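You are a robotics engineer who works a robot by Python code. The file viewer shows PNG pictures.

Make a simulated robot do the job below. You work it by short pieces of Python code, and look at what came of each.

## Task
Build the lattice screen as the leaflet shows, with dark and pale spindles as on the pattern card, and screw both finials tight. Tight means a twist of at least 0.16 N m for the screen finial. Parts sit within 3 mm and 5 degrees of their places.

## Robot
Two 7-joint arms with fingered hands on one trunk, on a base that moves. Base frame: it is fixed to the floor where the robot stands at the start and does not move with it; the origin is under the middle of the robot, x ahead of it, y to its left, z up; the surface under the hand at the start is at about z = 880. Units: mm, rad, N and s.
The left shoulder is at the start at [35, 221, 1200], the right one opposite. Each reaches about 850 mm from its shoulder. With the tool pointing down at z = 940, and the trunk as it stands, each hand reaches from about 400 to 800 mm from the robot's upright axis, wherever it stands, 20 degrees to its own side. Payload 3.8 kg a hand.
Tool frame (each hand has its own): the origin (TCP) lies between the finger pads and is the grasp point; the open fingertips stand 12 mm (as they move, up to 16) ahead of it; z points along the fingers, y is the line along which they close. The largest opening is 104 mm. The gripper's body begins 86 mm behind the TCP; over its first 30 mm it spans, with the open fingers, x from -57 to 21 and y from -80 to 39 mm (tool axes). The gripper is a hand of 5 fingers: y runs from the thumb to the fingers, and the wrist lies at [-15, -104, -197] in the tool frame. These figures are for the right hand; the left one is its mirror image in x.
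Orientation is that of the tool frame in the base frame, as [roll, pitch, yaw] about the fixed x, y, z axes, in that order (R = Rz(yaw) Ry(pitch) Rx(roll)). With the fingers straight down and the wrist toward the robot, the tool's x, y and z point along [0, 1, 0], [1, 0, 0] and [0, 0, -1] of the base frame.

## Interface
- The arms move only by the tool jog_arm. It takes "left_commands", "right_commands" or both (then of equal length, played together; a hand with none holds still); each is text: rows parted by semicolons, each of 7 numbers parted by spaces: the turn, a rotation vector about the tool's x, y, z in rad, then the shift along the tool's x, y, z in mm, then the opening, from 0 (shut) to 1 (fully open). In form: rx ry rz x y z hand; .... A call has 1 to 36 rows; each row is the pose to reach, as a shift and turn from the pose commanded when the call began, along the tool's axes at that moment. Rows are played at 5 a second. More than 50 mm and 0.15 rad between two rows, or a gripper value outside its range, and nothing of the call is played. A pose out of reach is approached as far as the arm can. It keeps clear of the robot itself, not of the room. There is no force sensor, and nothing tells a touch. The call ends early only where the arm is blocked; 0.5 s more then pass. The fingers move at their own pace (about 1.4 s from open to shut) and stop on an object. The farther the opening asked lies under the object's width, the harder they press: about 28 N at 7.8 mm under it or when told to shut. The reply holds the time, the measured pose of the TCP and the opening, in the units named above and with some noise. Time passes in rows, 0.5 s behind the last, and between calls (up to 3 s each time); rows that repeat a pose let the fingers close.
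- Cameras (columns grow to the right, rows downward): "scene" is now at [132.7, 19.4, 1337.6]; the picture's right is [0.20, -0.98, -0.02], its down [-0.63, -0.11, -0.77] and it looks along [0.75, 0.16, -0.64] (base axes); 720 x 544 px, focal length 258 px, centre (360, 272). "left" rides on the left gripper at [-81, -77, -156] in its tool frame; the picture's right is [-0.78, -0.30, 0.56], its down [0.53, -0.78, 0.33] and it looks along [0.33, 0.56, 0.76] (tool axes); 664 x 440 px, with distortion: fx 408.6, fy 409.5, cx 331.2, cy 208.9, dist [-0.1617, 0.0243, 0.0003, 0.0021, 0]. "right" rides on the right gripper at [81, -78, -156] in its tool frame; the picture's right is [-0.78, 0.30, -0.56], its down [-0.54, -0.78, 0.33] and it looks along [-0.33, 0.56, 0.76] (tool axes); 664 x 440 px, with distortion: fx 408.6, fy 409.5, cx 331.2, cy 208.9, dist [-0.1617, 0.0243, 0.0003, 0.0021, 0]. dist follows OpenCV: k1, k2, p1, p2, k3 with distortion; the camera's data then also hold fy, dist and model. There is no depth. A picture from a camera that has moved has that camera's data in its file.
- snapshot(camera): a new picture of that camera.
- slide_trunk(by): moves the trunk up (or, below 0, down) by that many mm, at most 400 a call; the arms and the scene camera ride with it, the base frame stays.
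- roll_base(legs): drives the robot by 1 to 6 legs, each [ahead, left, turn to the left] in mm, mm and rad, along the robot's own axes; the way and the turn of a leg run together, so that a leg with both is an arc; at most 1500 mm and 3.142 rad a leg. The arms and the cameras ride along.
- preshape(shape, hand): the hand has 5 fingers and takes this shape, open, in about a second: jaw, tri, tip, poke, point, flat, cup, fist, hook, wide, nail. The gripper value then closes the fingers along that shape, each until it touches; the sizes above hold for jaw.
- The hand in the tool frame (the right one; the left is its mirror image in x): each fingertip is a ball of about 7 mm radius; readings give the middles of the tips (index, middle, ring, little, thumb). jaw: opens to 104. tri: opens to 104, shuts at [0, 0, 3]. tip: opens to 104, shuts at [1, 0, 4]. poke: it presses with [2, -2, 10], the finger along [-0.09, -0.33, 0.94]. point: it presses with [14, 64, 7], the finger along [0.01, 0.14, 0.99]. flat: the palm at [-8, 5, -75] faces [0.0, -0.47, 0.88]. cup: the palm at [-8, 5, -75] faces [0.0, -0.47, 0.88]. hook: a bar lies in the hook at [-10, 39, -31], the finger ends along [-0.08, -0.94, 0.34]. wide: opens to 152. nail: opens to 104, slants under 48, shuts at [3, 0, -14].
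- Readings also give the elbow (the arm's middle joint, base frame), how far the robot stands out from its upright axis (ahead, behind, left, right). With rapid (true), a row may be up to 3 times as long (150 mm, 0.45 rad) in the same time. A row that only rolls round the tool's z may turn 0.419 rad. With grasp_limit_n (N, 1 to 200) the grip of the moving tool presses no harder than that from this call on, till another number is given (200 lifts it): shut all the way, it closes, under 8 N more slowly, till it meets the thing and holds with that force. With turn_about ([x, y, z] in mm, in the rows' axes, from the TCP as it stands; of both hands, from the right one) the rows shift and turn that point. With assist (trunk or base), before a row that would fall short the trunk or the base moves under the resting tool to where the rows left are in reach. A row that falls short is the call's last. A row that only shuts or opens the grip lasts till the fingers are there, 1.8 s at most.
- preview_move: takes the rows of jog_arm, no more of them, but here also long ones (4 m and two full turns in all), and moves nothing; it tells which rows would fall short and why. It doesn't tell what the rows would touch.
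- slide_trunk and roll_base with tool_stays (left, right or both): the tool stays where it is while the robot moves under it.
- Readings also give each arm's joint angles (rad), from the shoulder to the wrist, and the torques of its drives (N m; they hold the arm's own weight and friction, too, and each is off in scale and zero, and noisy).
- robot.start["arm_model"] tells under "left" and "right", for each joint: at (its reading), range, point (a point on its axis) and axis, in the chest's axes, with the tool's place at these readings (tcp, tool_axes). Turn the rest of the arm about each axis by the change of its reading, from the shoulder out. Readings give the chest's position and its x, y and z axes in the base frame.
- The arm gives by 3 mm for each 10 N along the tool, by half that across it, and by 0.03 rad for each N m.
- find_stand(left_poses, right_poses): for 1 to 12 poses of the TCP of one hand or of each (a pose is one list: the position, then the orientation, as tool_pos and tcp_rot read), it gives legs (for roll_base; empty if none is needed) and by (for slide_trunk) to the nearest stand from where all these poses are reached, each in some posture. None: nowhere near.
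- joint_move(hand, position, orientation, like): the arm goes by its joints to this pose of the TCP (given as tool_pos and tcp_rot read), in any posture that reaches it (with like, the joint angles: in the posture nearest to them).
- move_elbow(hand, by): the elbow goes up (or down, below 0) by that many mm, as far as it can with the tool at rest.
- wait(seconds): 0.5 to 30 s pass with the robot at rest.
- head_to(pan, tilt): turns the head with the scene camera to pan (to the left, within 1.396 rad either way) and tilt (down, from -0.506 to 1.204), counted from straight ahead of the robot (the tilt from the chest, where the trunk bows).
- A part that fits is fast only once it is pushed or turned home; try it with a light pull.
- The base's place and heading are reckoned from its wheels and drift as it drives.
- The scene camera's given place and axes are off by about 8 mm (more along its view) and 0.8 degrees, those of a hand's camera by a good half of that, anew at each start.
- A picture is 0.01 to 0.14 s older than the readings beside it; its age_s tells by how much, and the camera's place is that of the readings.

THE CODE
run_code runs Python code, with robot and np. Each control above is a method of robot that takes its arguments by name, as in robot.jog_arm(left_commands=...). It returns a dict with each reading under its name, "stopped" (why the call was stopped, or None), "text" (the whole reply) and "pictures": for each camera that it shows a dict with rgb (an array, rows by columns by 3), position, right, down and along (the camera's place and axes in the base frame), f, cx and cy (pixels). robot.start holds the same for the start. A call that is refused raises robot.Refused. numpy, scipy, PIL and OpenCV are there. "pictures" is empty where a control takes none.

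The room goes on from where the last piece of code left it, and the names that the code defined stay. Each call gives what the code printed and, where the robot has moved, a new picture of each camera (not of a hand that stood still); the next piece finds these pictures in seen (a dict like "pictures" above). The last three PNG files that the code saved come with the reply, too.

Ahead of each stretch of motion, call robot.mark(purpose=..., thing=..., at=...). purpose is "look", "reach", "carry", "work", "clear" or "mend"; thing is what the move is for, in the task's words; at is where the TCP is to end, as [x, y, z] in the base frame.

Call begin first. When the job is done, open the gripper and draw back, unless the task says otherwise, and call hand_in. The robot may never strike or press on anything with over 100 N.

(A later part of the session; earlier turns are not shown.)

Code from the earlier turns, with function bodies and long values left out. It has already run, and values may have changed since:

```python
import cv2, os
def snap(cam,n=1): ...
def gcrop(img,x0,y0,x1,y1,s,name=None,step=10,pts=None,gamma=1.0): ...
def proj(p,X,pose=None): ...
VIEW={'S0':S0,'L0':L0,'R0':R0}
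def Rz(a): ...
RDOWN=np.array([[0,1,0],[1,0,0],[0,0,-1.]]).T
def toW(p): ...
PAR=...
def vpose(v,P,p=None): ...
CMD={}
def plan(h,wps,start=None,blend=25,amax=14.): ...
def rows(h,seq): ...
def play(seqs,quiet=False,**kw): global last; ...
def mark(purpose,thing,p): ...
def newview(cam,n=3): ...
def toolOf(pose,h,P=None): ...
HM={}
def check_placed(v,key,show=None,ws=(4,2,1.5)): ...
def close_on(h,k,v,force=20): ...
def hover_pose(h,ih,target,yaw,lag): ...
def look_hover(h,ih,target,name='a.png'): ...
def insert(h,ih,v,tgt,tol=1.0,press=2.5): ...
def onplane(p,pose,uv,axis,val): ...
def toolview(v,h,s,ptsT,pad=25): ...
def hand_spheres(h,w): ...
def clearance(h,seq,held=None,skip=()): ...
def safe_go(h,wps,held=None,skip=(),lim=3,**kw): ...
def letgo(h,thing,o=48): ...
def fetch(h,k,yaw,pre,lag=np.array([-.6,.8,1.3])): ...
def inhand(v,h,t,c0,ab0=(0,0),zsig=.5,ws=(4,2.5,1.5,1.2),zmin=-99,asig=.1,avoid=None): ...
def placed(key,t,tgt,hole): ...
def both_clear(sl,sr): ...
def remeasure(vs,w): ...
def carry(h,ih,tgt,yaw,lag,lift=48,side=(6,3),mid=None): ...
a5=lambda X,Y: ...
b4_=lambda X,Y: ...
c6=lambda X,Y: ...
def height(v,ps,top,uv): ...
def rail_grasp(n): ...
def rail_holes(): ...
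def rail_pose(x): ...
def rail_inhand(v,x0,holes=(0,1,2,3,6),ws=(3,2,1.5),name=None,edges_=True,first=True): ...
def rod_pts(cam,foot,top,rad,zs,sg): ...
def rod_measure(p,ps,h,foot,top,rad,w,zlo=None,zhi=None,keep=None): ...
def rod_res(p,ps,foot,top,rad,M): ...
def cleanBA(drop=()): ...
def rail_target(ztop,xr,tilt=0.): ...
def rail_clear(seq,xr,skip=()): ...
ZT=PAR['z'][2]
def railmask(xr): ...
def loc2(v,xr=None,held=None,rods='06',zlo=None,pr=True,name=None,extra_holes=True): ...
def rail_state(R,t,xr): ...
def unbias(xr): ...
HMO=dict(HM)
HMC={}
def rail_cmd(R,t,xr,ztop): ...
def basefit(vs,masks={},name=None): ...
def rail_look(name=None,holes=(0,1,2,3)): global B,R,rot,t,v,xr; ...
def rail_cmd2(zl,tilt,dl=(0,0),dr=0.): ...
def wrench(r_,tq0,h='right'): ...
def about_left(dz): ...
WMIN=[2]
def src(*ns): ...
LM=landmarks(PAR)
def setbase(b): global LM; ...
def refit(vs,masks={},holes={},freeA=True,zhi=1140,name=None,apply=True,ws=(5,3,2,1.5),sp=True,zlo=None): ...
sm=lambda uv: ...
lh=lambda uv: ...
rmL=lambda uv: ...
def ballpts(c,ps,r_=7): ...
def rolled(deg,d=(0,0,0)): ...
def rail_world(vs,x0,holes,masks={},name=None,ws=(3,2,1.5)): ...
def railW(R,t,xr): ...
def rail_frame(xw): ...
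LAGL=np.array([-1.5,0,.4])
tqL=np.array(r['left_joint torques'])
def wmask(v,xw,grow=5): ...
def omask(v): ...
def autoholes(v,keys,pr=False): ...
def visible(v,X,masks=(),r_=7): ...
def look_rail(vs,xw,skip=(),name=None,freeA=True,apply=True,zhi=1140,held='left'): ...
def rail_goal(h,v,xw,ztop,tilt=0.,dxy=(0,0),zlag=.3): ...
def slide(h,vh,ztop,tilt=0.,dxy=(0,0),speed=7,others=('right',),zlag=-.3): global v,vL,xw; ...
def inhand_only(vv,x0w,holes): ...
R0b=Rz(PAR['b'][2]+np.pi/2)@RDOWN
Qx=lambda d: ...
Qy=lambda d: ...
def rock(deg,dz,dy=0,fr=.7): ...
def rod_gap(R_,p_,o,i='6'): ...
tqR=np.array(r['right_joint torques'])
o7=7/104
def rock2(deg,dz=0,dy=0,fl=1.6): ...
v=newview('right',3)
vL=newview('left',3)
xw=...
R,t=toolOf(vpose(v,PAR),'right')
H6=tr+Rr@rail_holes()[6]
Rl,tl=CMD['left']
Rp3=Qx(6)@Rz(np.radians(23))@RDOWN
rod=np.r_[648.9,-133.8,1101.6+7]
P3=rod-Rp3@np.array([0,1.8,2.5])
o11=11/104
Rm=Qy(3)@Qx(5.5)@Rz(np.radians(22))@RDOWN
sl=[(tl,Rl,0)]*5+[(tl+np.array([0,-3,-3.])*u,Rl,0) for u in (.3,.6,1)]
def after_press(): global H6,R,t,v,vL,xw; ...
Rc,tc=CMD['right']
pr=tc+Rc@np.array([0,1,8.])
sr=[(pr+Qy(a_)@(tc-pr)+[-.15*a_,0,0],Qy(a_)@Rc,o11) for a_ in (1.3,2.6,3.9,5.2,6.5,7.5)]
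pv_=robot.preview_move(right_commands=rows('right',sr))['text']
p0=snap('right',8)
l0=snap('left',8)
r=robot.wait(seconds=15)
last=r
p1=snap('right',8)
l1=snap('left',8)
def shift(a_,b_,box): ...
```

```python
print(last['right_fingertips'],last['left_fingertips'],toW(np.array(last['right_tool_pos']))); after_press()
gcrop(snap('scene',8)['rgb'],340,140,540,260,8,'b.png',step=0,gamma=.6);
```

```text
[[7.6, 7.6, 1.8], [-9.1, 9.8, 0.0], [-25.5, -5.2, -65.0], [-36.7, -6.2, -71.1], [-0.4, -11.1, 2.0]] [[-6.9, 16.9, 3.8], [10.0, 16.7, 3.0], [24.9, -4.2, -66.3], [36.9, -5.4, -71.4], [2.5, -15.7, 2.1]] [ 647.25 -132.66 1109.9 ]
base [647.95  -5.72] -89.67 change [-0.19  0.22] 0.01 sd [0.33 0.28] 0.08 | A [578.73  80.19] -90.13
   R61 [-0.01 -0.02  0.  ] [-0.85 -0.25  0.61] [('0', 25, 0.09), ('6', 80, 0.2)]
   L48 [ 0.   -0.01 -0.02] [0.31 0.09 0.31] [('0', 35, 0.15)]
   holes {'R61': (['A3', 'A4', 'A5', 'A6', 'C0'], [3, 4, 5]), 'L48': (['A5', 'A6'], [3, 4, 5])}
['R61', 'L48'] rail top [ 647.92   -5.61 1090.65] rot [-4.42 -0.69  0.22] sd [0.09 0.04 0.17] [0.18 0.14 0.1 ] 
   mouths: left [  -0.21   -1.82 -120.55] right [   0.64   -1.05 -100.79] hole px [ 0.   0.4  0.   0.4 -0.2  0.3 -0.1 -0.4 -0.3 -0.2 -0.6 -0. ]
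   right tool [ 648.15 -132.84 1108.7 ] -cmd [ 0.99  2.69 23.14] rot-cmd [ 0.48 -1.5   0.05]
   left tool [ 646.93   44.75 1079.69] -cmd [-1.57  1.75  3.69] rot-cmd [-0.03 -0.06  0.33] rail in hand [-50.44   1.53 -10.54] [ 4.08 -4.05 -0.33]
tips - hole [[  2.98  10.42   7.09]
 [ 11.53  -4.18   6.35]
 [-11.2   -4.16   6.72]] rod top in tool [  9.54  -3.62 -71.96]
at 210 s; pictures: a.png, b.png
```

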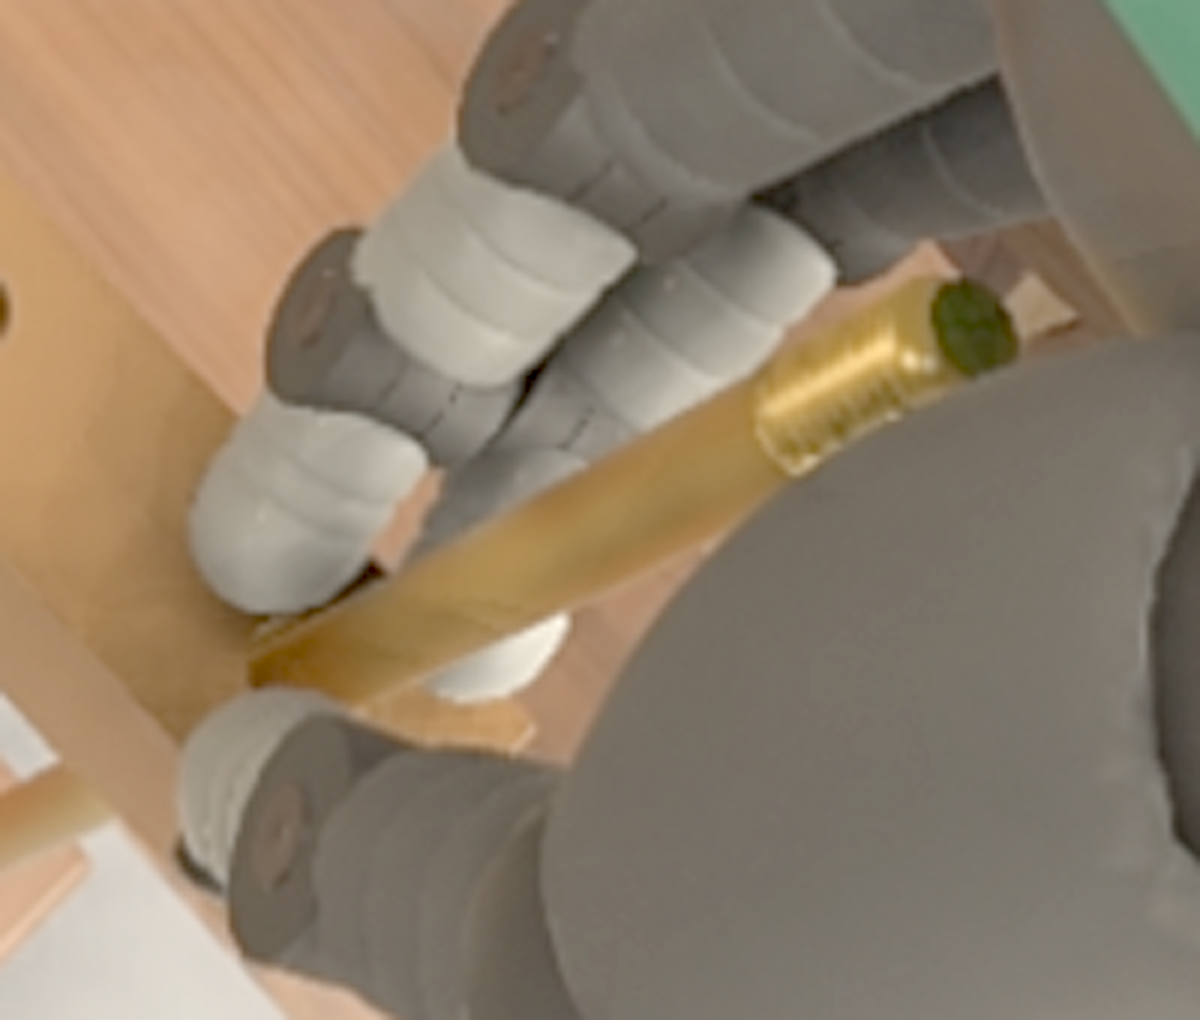

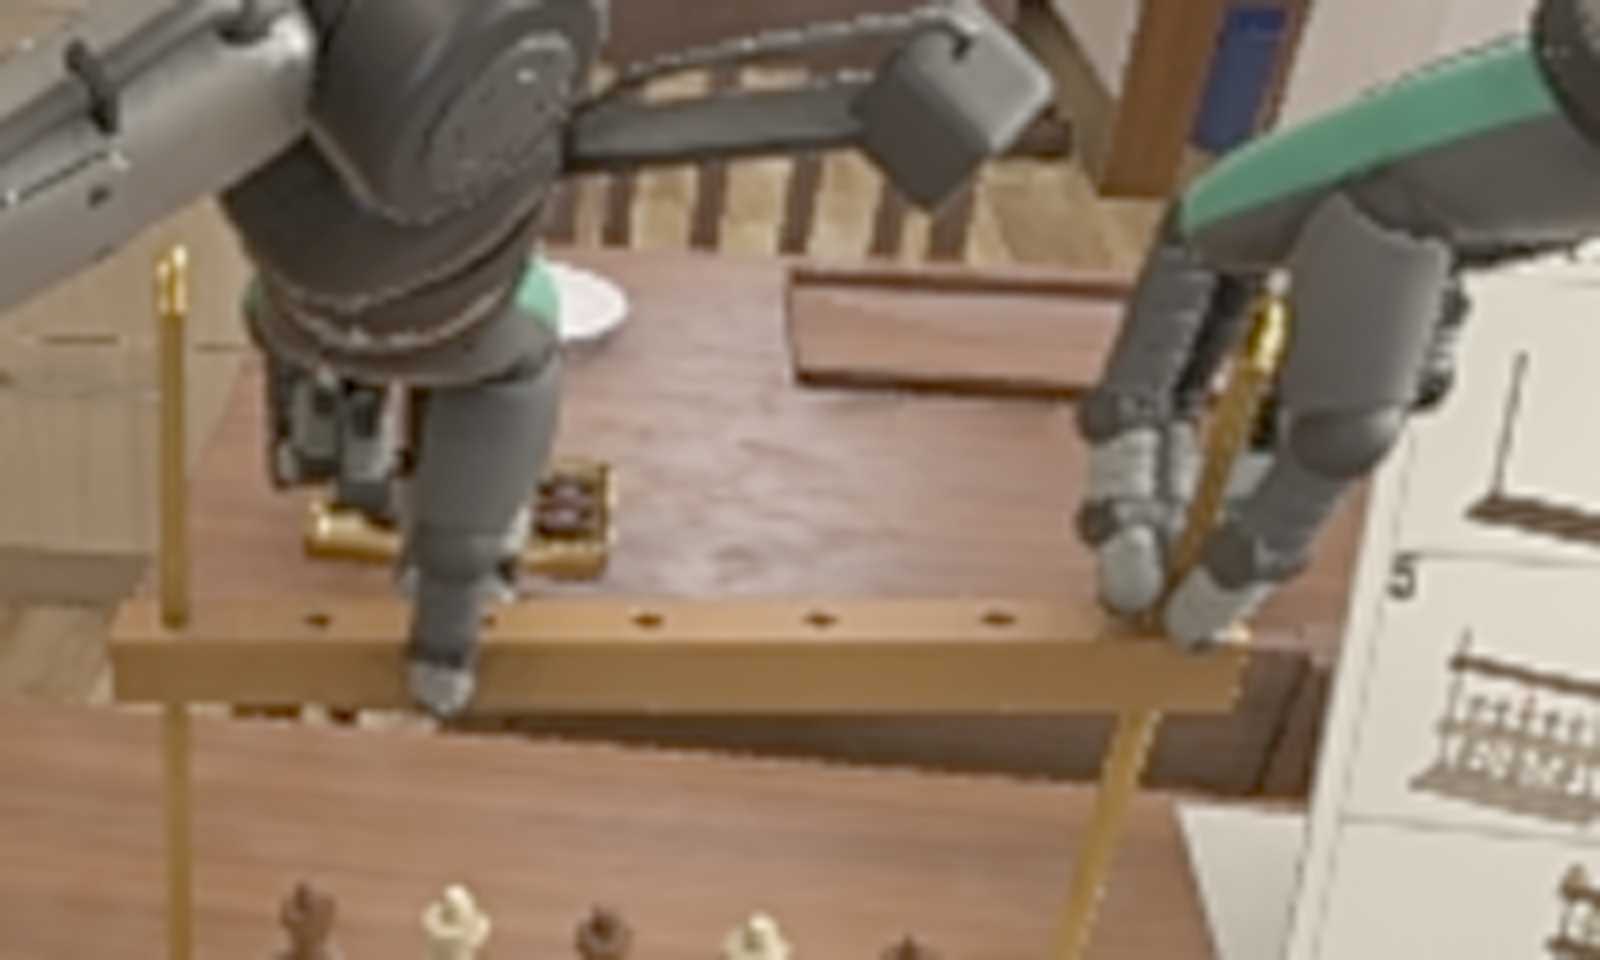

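```python
Rl,tl=CMD['left']; Rr,tr=rail_frame(xw); WMIN[0]=26
LE=Qx(-33)@R0b; gl=tr+Rr@np.array([126,-1.,6.5]); print(gl)
tn=np.array([647.8,45.3,1079.5])
st=(Rl,tn,44/104)
sl=plan('left',[(tn+[0,0,30],None,None,20),([596,62,1112],None,None,30),([598,150,1116],LE,None,36),(gl+[0,42,42],None,None,30),(gl-LAGL,None,None,16)],start=st,blend=18); print(len(sl))
clearance('left',tuple([(tn,Rl,44/104)]+sl)); print(robot.preview_move(left_commands=rows('left',sl+[(np.r_[gl[:2],z_],LE,.2) for z_ in (1040,1000)]))['text'][:200])
for p_,R_,o in sl: print(p_.round(0),end=' ')
```

```text
[ 645.85  119.49 1074.42]
16
clear [('b0', -2.2), ('other hand', 3.3), ((0, 2), 75.2), ((0, 1), 77.6)]
every row is in reach
left fingertips at the last pose, as now bent (base frame): [[680.0, 198.0, 1000.0], [674.0, 211.0, 992.0], [637.0, 251.0, 1041.0], [631.0, 262.0, 1039.0], [646.0, 194.0, 997.0]]
[ 648.   45. 1089.] [ 645.   46. 1105.] [ 626.   52. 1111.] [ 602.   61. 1112.] [ 596.   76. 1113.] [ 597.   92. 1113.] [ 597.  108. 1114.] [ 597.  123. 1115.] [ 598.  139. 1116.] [ 608.  152. 1116.] [ 633.  158. 1116.] [ 644.  156. 1111.] [ 646.  147. 1102.] [ 647.  136. 1091.] [ 647.  125. 1080.] [ 647.  119. 1074.]
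at 210 s; pictures: scene
```

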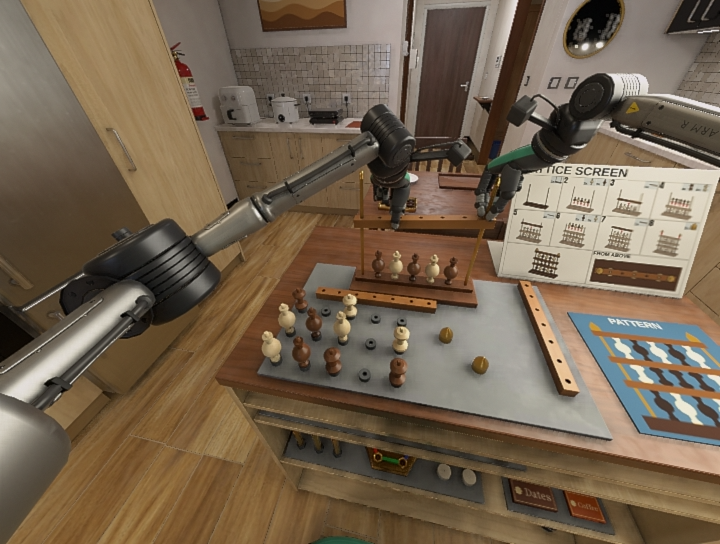

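```python
R,t=toolOf(vpose(v,PAR),'right'); gl=np.r_[LM['b0'][0]-1,LM['b0'][1]-2.5,1074.4]
sl=plan('left',[(tn+[-3,3,24],None,None,16),([584,58,1108],None,None,32),([584,160,1116],LE,None,40),(gl+[0,44,42],None,None,32),(gl-LAGL,None,None,16)],start=st,blend=14); print(len(sl))
sv_=CMD['right']; CMD['right']=(R,t); clearance('left',tuple([(tn,Rl,44/104)]+sl)); CMD['right']=sv_
for p_,R_,o in sl:
    S=hand_spheres('left',44); X=S[:,:3]@R_.T+p_; k=(abs(X[:,0]-648)<12+S[:,3])&(X[:,1]<139+S[:,3])
    print(p_.round(0),'cameras',np.linalg.norm(R_@[-86,-85,-167]+p_-R@[86,-85,-167]-t).round(0),'over rail',(X[k,2]-S[k,3]-(1090.6-.078*(X[k,1]+6))).min().round(0) if k.any() else None)
```

```text
16
clear [('other hand', 10.2), ('b0', 11.2), ((0, 2), 75.3), ((0, 1), 77.8)]
[ 647.   46. 1089.] cameras 80.0 over rail 38.0
[ 642.   48. 1101.] cameras 76.0 over rail 51.0
[ 622.   52. 1105.] cameras 83.0 over rail 11.0
[ 592.   57. 1107.] cameras 102.0 over rail 50.0
[ 584.   72. 1109.] cameras 127.0 over rail None
[ 584.   93. 1111.] cameras 161.0 over rail None
[ 584.  114. 1112.] cameras 200.0 over rail None
[ 584.  134. 1114.] cameras 240.0 over rail None
[ 584.  155. 1116.] cameras 280.0 over rail None
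[ 606.  161. 1116.] cameras 288.0 over rail None
[ 635.  163. 1116.] cameras 288.0 over rail None
[ 645.  158. 1111.] cameras 283.0 over rail None
[ 647.  148. 1101.] cameras 273.0 over rail None
[ 647.  137. 1091.] cameras 262.0 over rail None
[ 647.  126. 1080.] cameras 252.0 over rail None
[ 648.  120. 1074.] cameras 246.0 over rail None
at 210 s; pictures: none, as the robot has not moved
```

```python
mark('mend','first rail',gl)
r=play({'left':[(tn,Rl,0),(tn,Rl,44/104)]},quiet=True)
r=play({'left':sl}); tqL=np.array(r['left_joint torques']); wrench(r,tqR)
v=newview('right',3); vL=newview('left',6); HM['left']=HMO['left']|HMC['left']
xw=look_rail([vL,v],xw,skip=(0,6),held=None,name=('a.png',)); Rr,tr=rail_frame(xw); H0=tr+Rr@rail_holes()[0]
RL_,tL_=toolOf(vpose(vL,PAR),'left'); print('tool - hole',tL_-H0); q=proj(VIEW[vL],H0,vpose(vL,PAR))[0].round().astype(int); print(q)
gcrop(VIEW[vL]['rgb'],q[0]-24,q[1]-24,q[0]+24,q[1]+22,18,'b.png',step=0,gamma=.7);
```

```text
left at [ 646.5   118.48 1075.  ] err [-1.2  -1.21  1.  ] rot [-0.06  0.01  0.19] w 44.4 q [ 1.2   0.63 -0.78  1.41  1.16 -1.15  0.74]
hand exerts F [  3.39   2.05 -42.5 ] M [0.63 0.11 0.23] sd [1.39 0.85 0.89 0.19 0.26 0.13]
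base [647.99  -5.83] -89.58 change [ 0.04 -0.11] 0.09 sd [0.35 0.28] 0.07 | A [578.55  80.2 ] -90.11
   L49 [ 0.   -0.    0.02] [-0.2   0.16  0.18] [('6', 46, 0.03)]
   R62 [ 0.01 -0.02 -0.02] [-0.84 -0.16  0.39] [('0', 61, 0.09), ('6', 79, 0.21)]
   holes {'L49': (['A4', 'A5', 'A6'], [1, 2, 3, 4]), 'R62': (['A3', 'A4', 'A5', 'A6', 'C0'], [2, 3, 4, 5])}
['L49', 'R62'] rail top [ 647.47   -5.66 1091.23] rot [-4.56 -0.26  0.18] sd [0.04 0.04 0.07] [0.1  0.14 0.05] 
   mouths: left [  -0.8    -1.83 -120.26] right [ -0.04  -1.01 -99.91] hole px [-0.1 -0.3 -0.1 -0.5 -0.2 -0.6 -0.2 -0.7 -0.4  0.3 -0.3  0.2 -0.1  0.1 -0.   0. ]
   left tool [ 646.67  117.99 1074.97] -cmd [-1.04 -1.71  0.97] rot-cmd [ 0.01 -0.12  0.17]
   right tool [ 648.03 -132.83 1108.77] -cmd [ 0.87  2.69 23.21] rot-cmd [ 0.55 -1.53  0.08]
tool - hole [ 0.51 -3.86 -6.07]
[322 292]
at 216 s; pictures: scene, left, a.png, b.png
```

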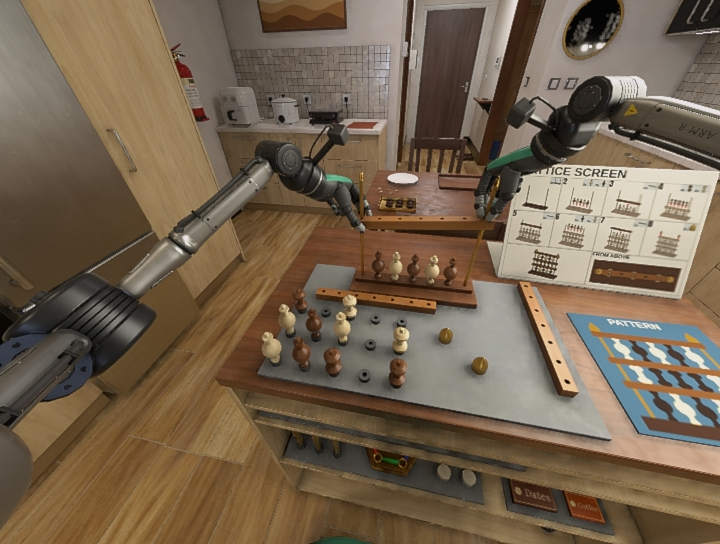

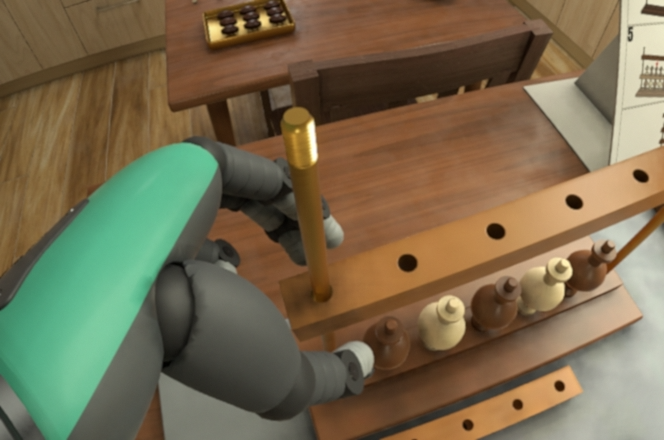

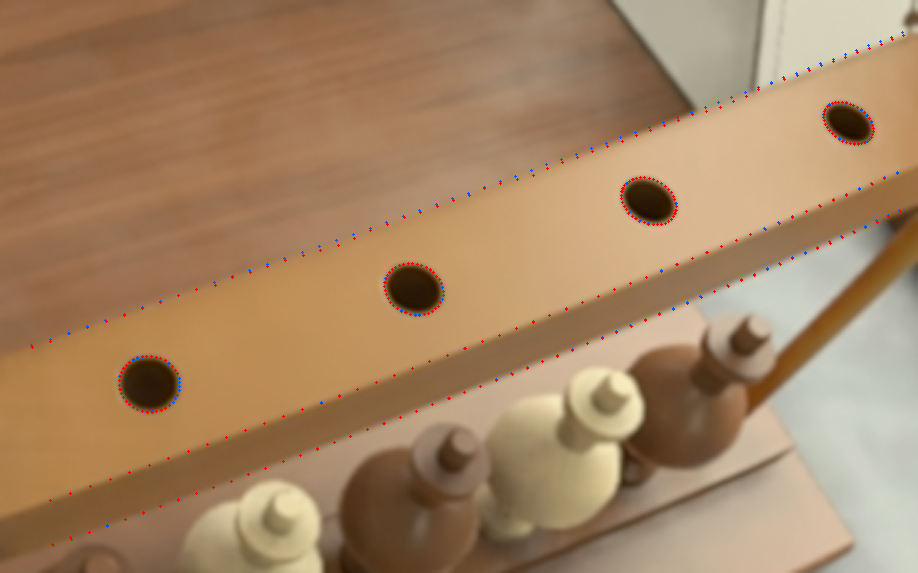

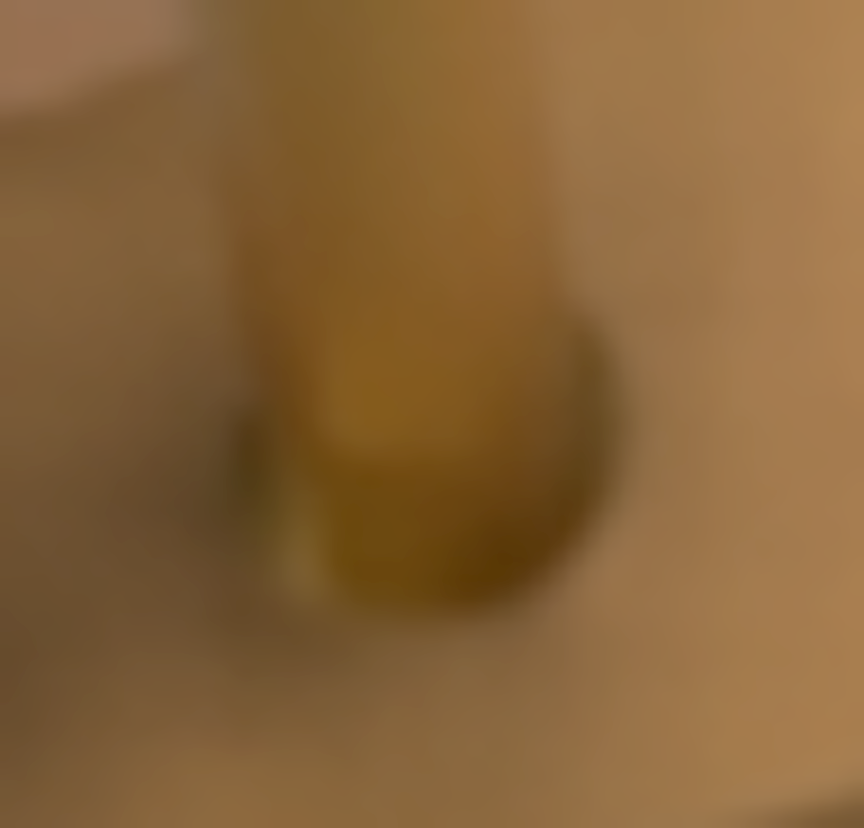

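```python
Rl,tl=CMD['left']; Rc,tc=CMD['right']; tl=tl+[-1.2,1.5,0]; TL6=tl.copy(); TR6=tc.copy()
r=play({'left':[(tl,Rl,34/104),(tl,Rl,0)]},quiet=True); print(r['left_fingertips'],r['left_grip_width']); HM['left']=HMC['left']
us=(.25,.5,.7,.87,1)
r=play({'left':[(tl+np.array([0,2.5,13.5])*u,Rl,0) for u in us],'right':[(tc+np.array([0,6.,0])*u,Rc,o11) for u in us]}); wrench(r,tqR); wrench(r,tqL,'left'); print(r['left_fingertips'])
v=newview('right',3); vL=newview('left',3); zl=r['left_tool_pos'][2]-1076; print(zl)
xw=look_rail([vL,v],xw+np.r_[0,0,zl/2,zl/256,0,0] if zl>4 else xw,skip=(0,6),held=None)
```

```text
[[-8.7, 17.1, 4.1], [8.0, 18.2, 3.0], [24.9, -7.2, -59.7], [34.8, -7.6, -66.5], [-1.3, -15.4, 1.8]] 19.2
left at [ 647.15  120.16 1080.  ] err [ 0.64 -3.53 -7.5 ] rot [0.22 0.45 0.08] w 17.1 q [ 1.21  0.63 -0.77  1.41  1.16 -1.17  0.74]
right at [ 648.46 -131.74 1109.3 ] err [ 1.3  -2.21 23.73] rot [ 0.44 -1.35 -0.15] w 13.7 q [ 1.83  0.56 -1.54  1.11 -1.46  1.14 -2.94]
hand exerts F [  4.22  10.28 -45.17] M [0.38 0.28 0.28] sd [1.39 0.85 0.89 0.19 0.26 0.13]
hand exerts F [ 0.86  2.66 17.39] M [-0.04 -0.09 -0.14] sd [1.46 0.94 0.85 0.19 0.24 0.18]
[[-9.0, 17.3, 2.5], [8.6, 16.6, 3.5], [25.0, -4.1, -64.9], [37.6, -6.7, -70.6], [0.6, -15.6, 3.2]]
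4.0
base [648.29  -5.53] -89.65 change [0.3 0.3] -0.07 sd [0.36 0.28] 0.07 | A [578.57  80.38] -90.13
   L50 [ 0.01 -0.01  0.06] [-0.39  0.11  0.37] [('6', 46, 0.04)]
   R63 [-0.01 -0.   -0.09] [-0.23  0.27  0.13] [('0', 57, 0.11), ('6', 76, 0.21)]
   holes {'L50': (['A4', 'A5', 'A6'], [1, 2, 3, 4]), 'R63': (['A3', 'A4', 'A5', 'A6', 'C0'], [2, 3, 4, 5])}
['L50', 'R63'] rail top [ 647.86   -5.34 1091.39] rot [-4.48 -0.3   0.08] sd [0.03 0.04 0.07] [0.1  0.12 0.04] 
   mouths: left [  -0.47   -1.77 -119.92] right [ -0.18  -0.98 -99.94] hole px [-0.2 -0.  -0.2 -0.2 -0.2 -0.2 -0.1 -0.3  0.1 -0.   0.1  0.   0.1  0.1  0.1  0.1]
   left tool [ 646.76  119.61 1080.46] -cmd [ 0.25 -4.08 -7.04] rot-cmd [0.29 0.34 0.21]
   right tool [ 648.49 -131.98 1108.73] -cmd [ 1.33 -2.45 23.17] rot-cmd [ 0.36 -1.37 -0.14]
at 220 s; pictures: scene, left
```

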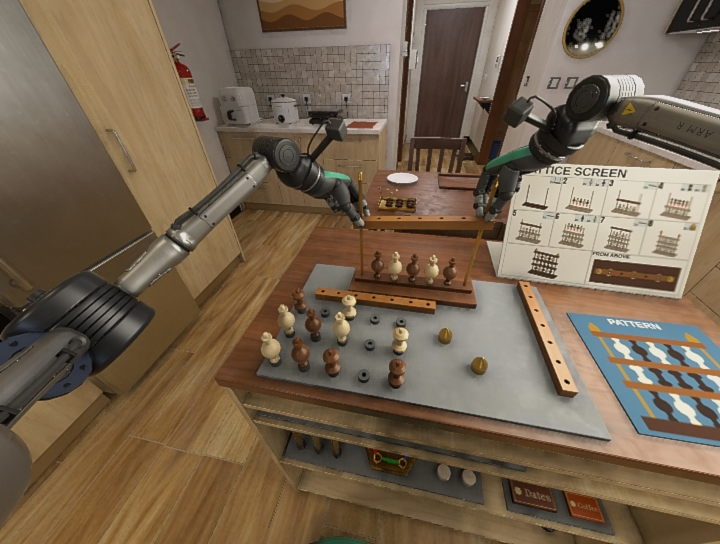

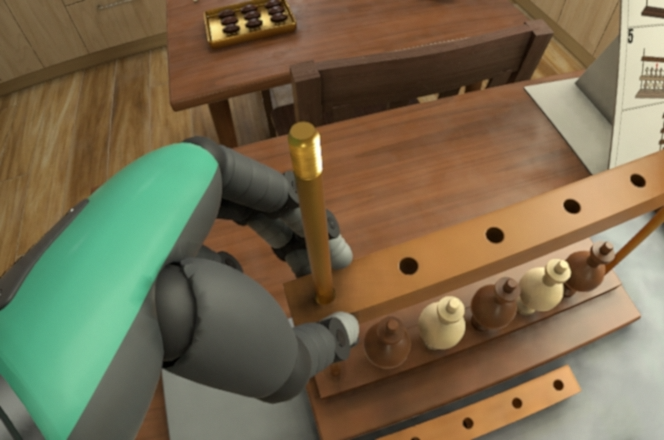

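```python
Rl,tl=CMD['left']; Rc,tc=CMD['right']; tn=np.array([646.5,120.3,1080.5]); tg=np.array([646.3,120.3,1073.0])
r=play({'left':[(tn,Rl,0),(tn,Rl,36/104),(tg*.6+tn*.4,Rl,36/104),(tg,Rl,36/104),(tg,Rl,0)],'right':[(TR6+[0,3,0],Rc,o11),(TR6+[0,1,0],Rc,o11)]},quiet=True); print(r['left_fingertips'],r['left_tool_pos'])
tc=CMD['right'][1]
r=play({'left':[(tg+[0,y_,0],Rl,0) for y_ in (1.5,3)],'right':[(tc+[0,-.1*d,-d],Rc,o11) for d in (2,4,5.5,7)]}); wrench(r,tqR); wrench(r,tqL,'left'); print(r['right_fingertips'])
def after_press():
    global v,vL,xw,R,t,H6
    v=newview('right',3); vL=newview('left',3)
    xw=look_rail([vL,v],np.r_[648,-5.6,1091,np.radians([-4.4,0,0])] if last['right_tool_pos'][2]>1105.5 else np.r_[648,-5.6,1087.5,np.radians([-3,0,0])],skip=(0,6),held=None)
    R,t=toolOf(vpose(v,PAR),'right'); Rr,tr=rail_frame(xw); H6=tr+Rr@rail_holes()[6]
    print('tips - hole',np.array(last['right_fingertips'])[[0,1,4]]@R.T+t-H6,'rod top in tool',(LM['t6']-t)@R)
    gcrop(VIEW[v]['rgb'],280,170,480,340,6,'a.png',step=0,gamma=.5)
after_press()
```

```text
[[-8.9, 12.0, 4.3], [8.0, 19.6, 3.9], [24.8, -7.3, -55.7], [36.4, -9.0, -62.1], [-6.4, -8.6, -0.3]] [662.2, 201.2, 1088.2]
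left at [ 648.35  117.99 1086.8 ] err [ 2.05 -5.31 13.8 ] rot [-0.7  -2.    0.37] w 10.6 q [ 1.2   0.63 -0.76  1.42  1.15 -1.13  0.75]
right at [ 647.23 -132.98 1108.4 ] err [ 0.07  2.25 29.83] rot [ 0.89 -1.84  0.04] w 14.0 q [ 1.82  0.56 -1.54  1.11 -1.46  1.12 -2.94]
hand exerts F [  3.83   1.73 -53.3 ] M [0.77 0.17 0.25] sd [1.39 0.85 0.88 0.19 0.26 0.13]
hand exerts F [-10.     8.6  -13.19] M [-0.14  0.2  -0.11] sd [1.49 0.95 0.84 0.19 0.23 0.19]
[[8.3, 7.4, 2.1], [-8.5, 8.7, -0.9], [-25.5, -5.2, -65.0], [-36.7, -6.2, -71.1], [0.0, -11.4, 2.1]]
base [648.16  -5.69] -89.61 change [-0.13 -0.16] 0.04 sd [0.36 0.28] 0.07 | A [578.6   80.12] -90.1
   L51 [0.01 0.03 0.02] [ 0.09 -0.11 -0.08] [('0', 20, 0.18), ('6', 51, 0.05)]
   R64 [ 0.02 -0.03 -0.03] [-1.28 -0.31  0.7 ] [('0', 62, 0.11), ('6', 77, 0.23)]
   holes {'L51': (['A5', 'A6'], [1, 2, 3, 4]), 'R64': (['A3', 'A4', 'A5', 'A6', 'C0'], [2, 3, 4, 5])}
['L51', 'R64'] rail top [ 647.62   -5.46 1090.97] rot [-4.37 -0.33  0.2 ] sd [0.04 0.04 0.07] [0.1  0.13 0.05] 
   mouths: left [  -0.84   -1.67 -120.1 ] right [  -0.02   -0.92 -100.6 ] hole px [-0.1 -0.4 -0.1 -0.5 -0.2 -0.5 -0.1 -0.4 -0.2  0.2 -0.2  0.1 -0.   0.1 -0.1 -0.1]
   left tool [ 648.83  117.73 1086.94] -cmd [ 2.53 -5.57 13.94] rot-cmd [-0.58 -2.07  0.65]
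   right tool [ 647.41 -132.92 1108.48] -cmd [ 0.25  2.3  29.91] rot-cmd [ 0.84 -2.01  0.1 ]
tips - hole [[  1.95  10.8    6.59]
 [  9.85  -4.38   7.04]
 [-12.16  -4.13   6.16]] rod top in tool [  9.44  -1.83 -72.28]
at 226 s; pictures: scene, left, a.png
```

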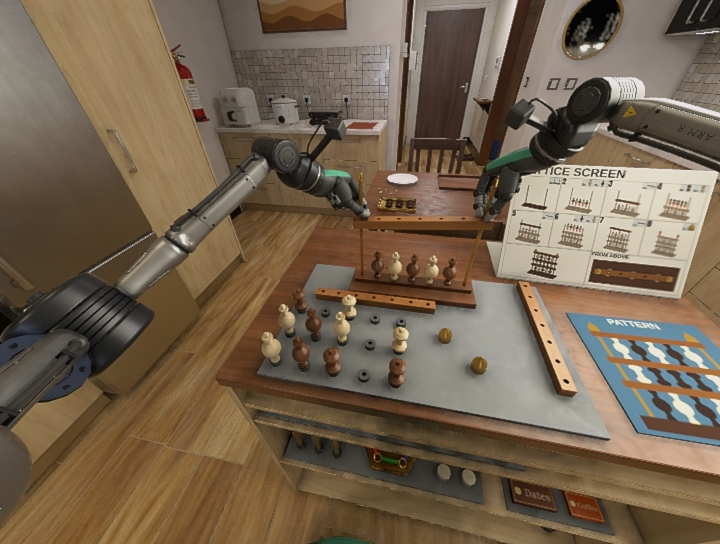

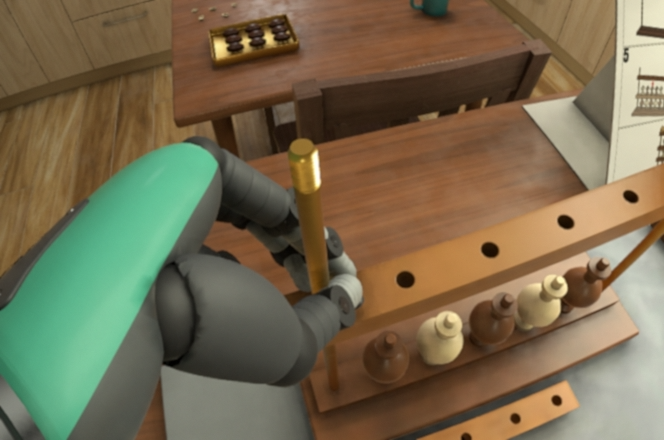

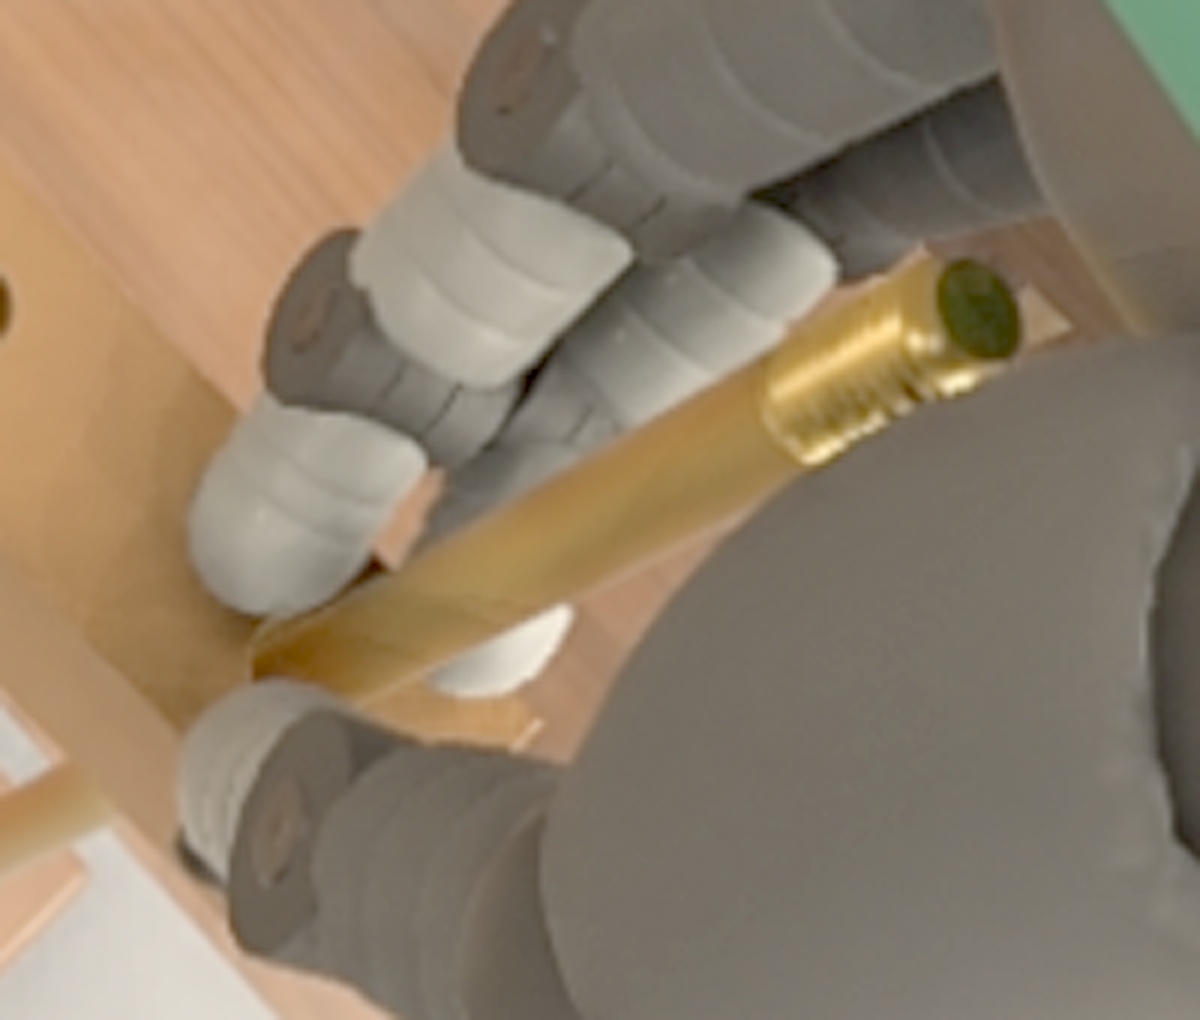

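```python
from PIL import Image
ims={}
for c in ['scene','left','right']:
    r_=robot.snapshot(camera=c); ims[c]=r_['pictures'][c]['rgb']
Image.fromarray(ims['scene']).resize((1440,1088),Image.LANCZOS).save('a.png')
Image.fromarray(ims['left']).resize((1328,880),Image.LANCZOS).save('b.png')
Image.fromarray(ims['right']).resize((1328,880),Image.LANCZOS).save('c.png')
print(r_['text'])
```

```text
taken
at 227 s; pictures: a.png, b.png, c.png
```

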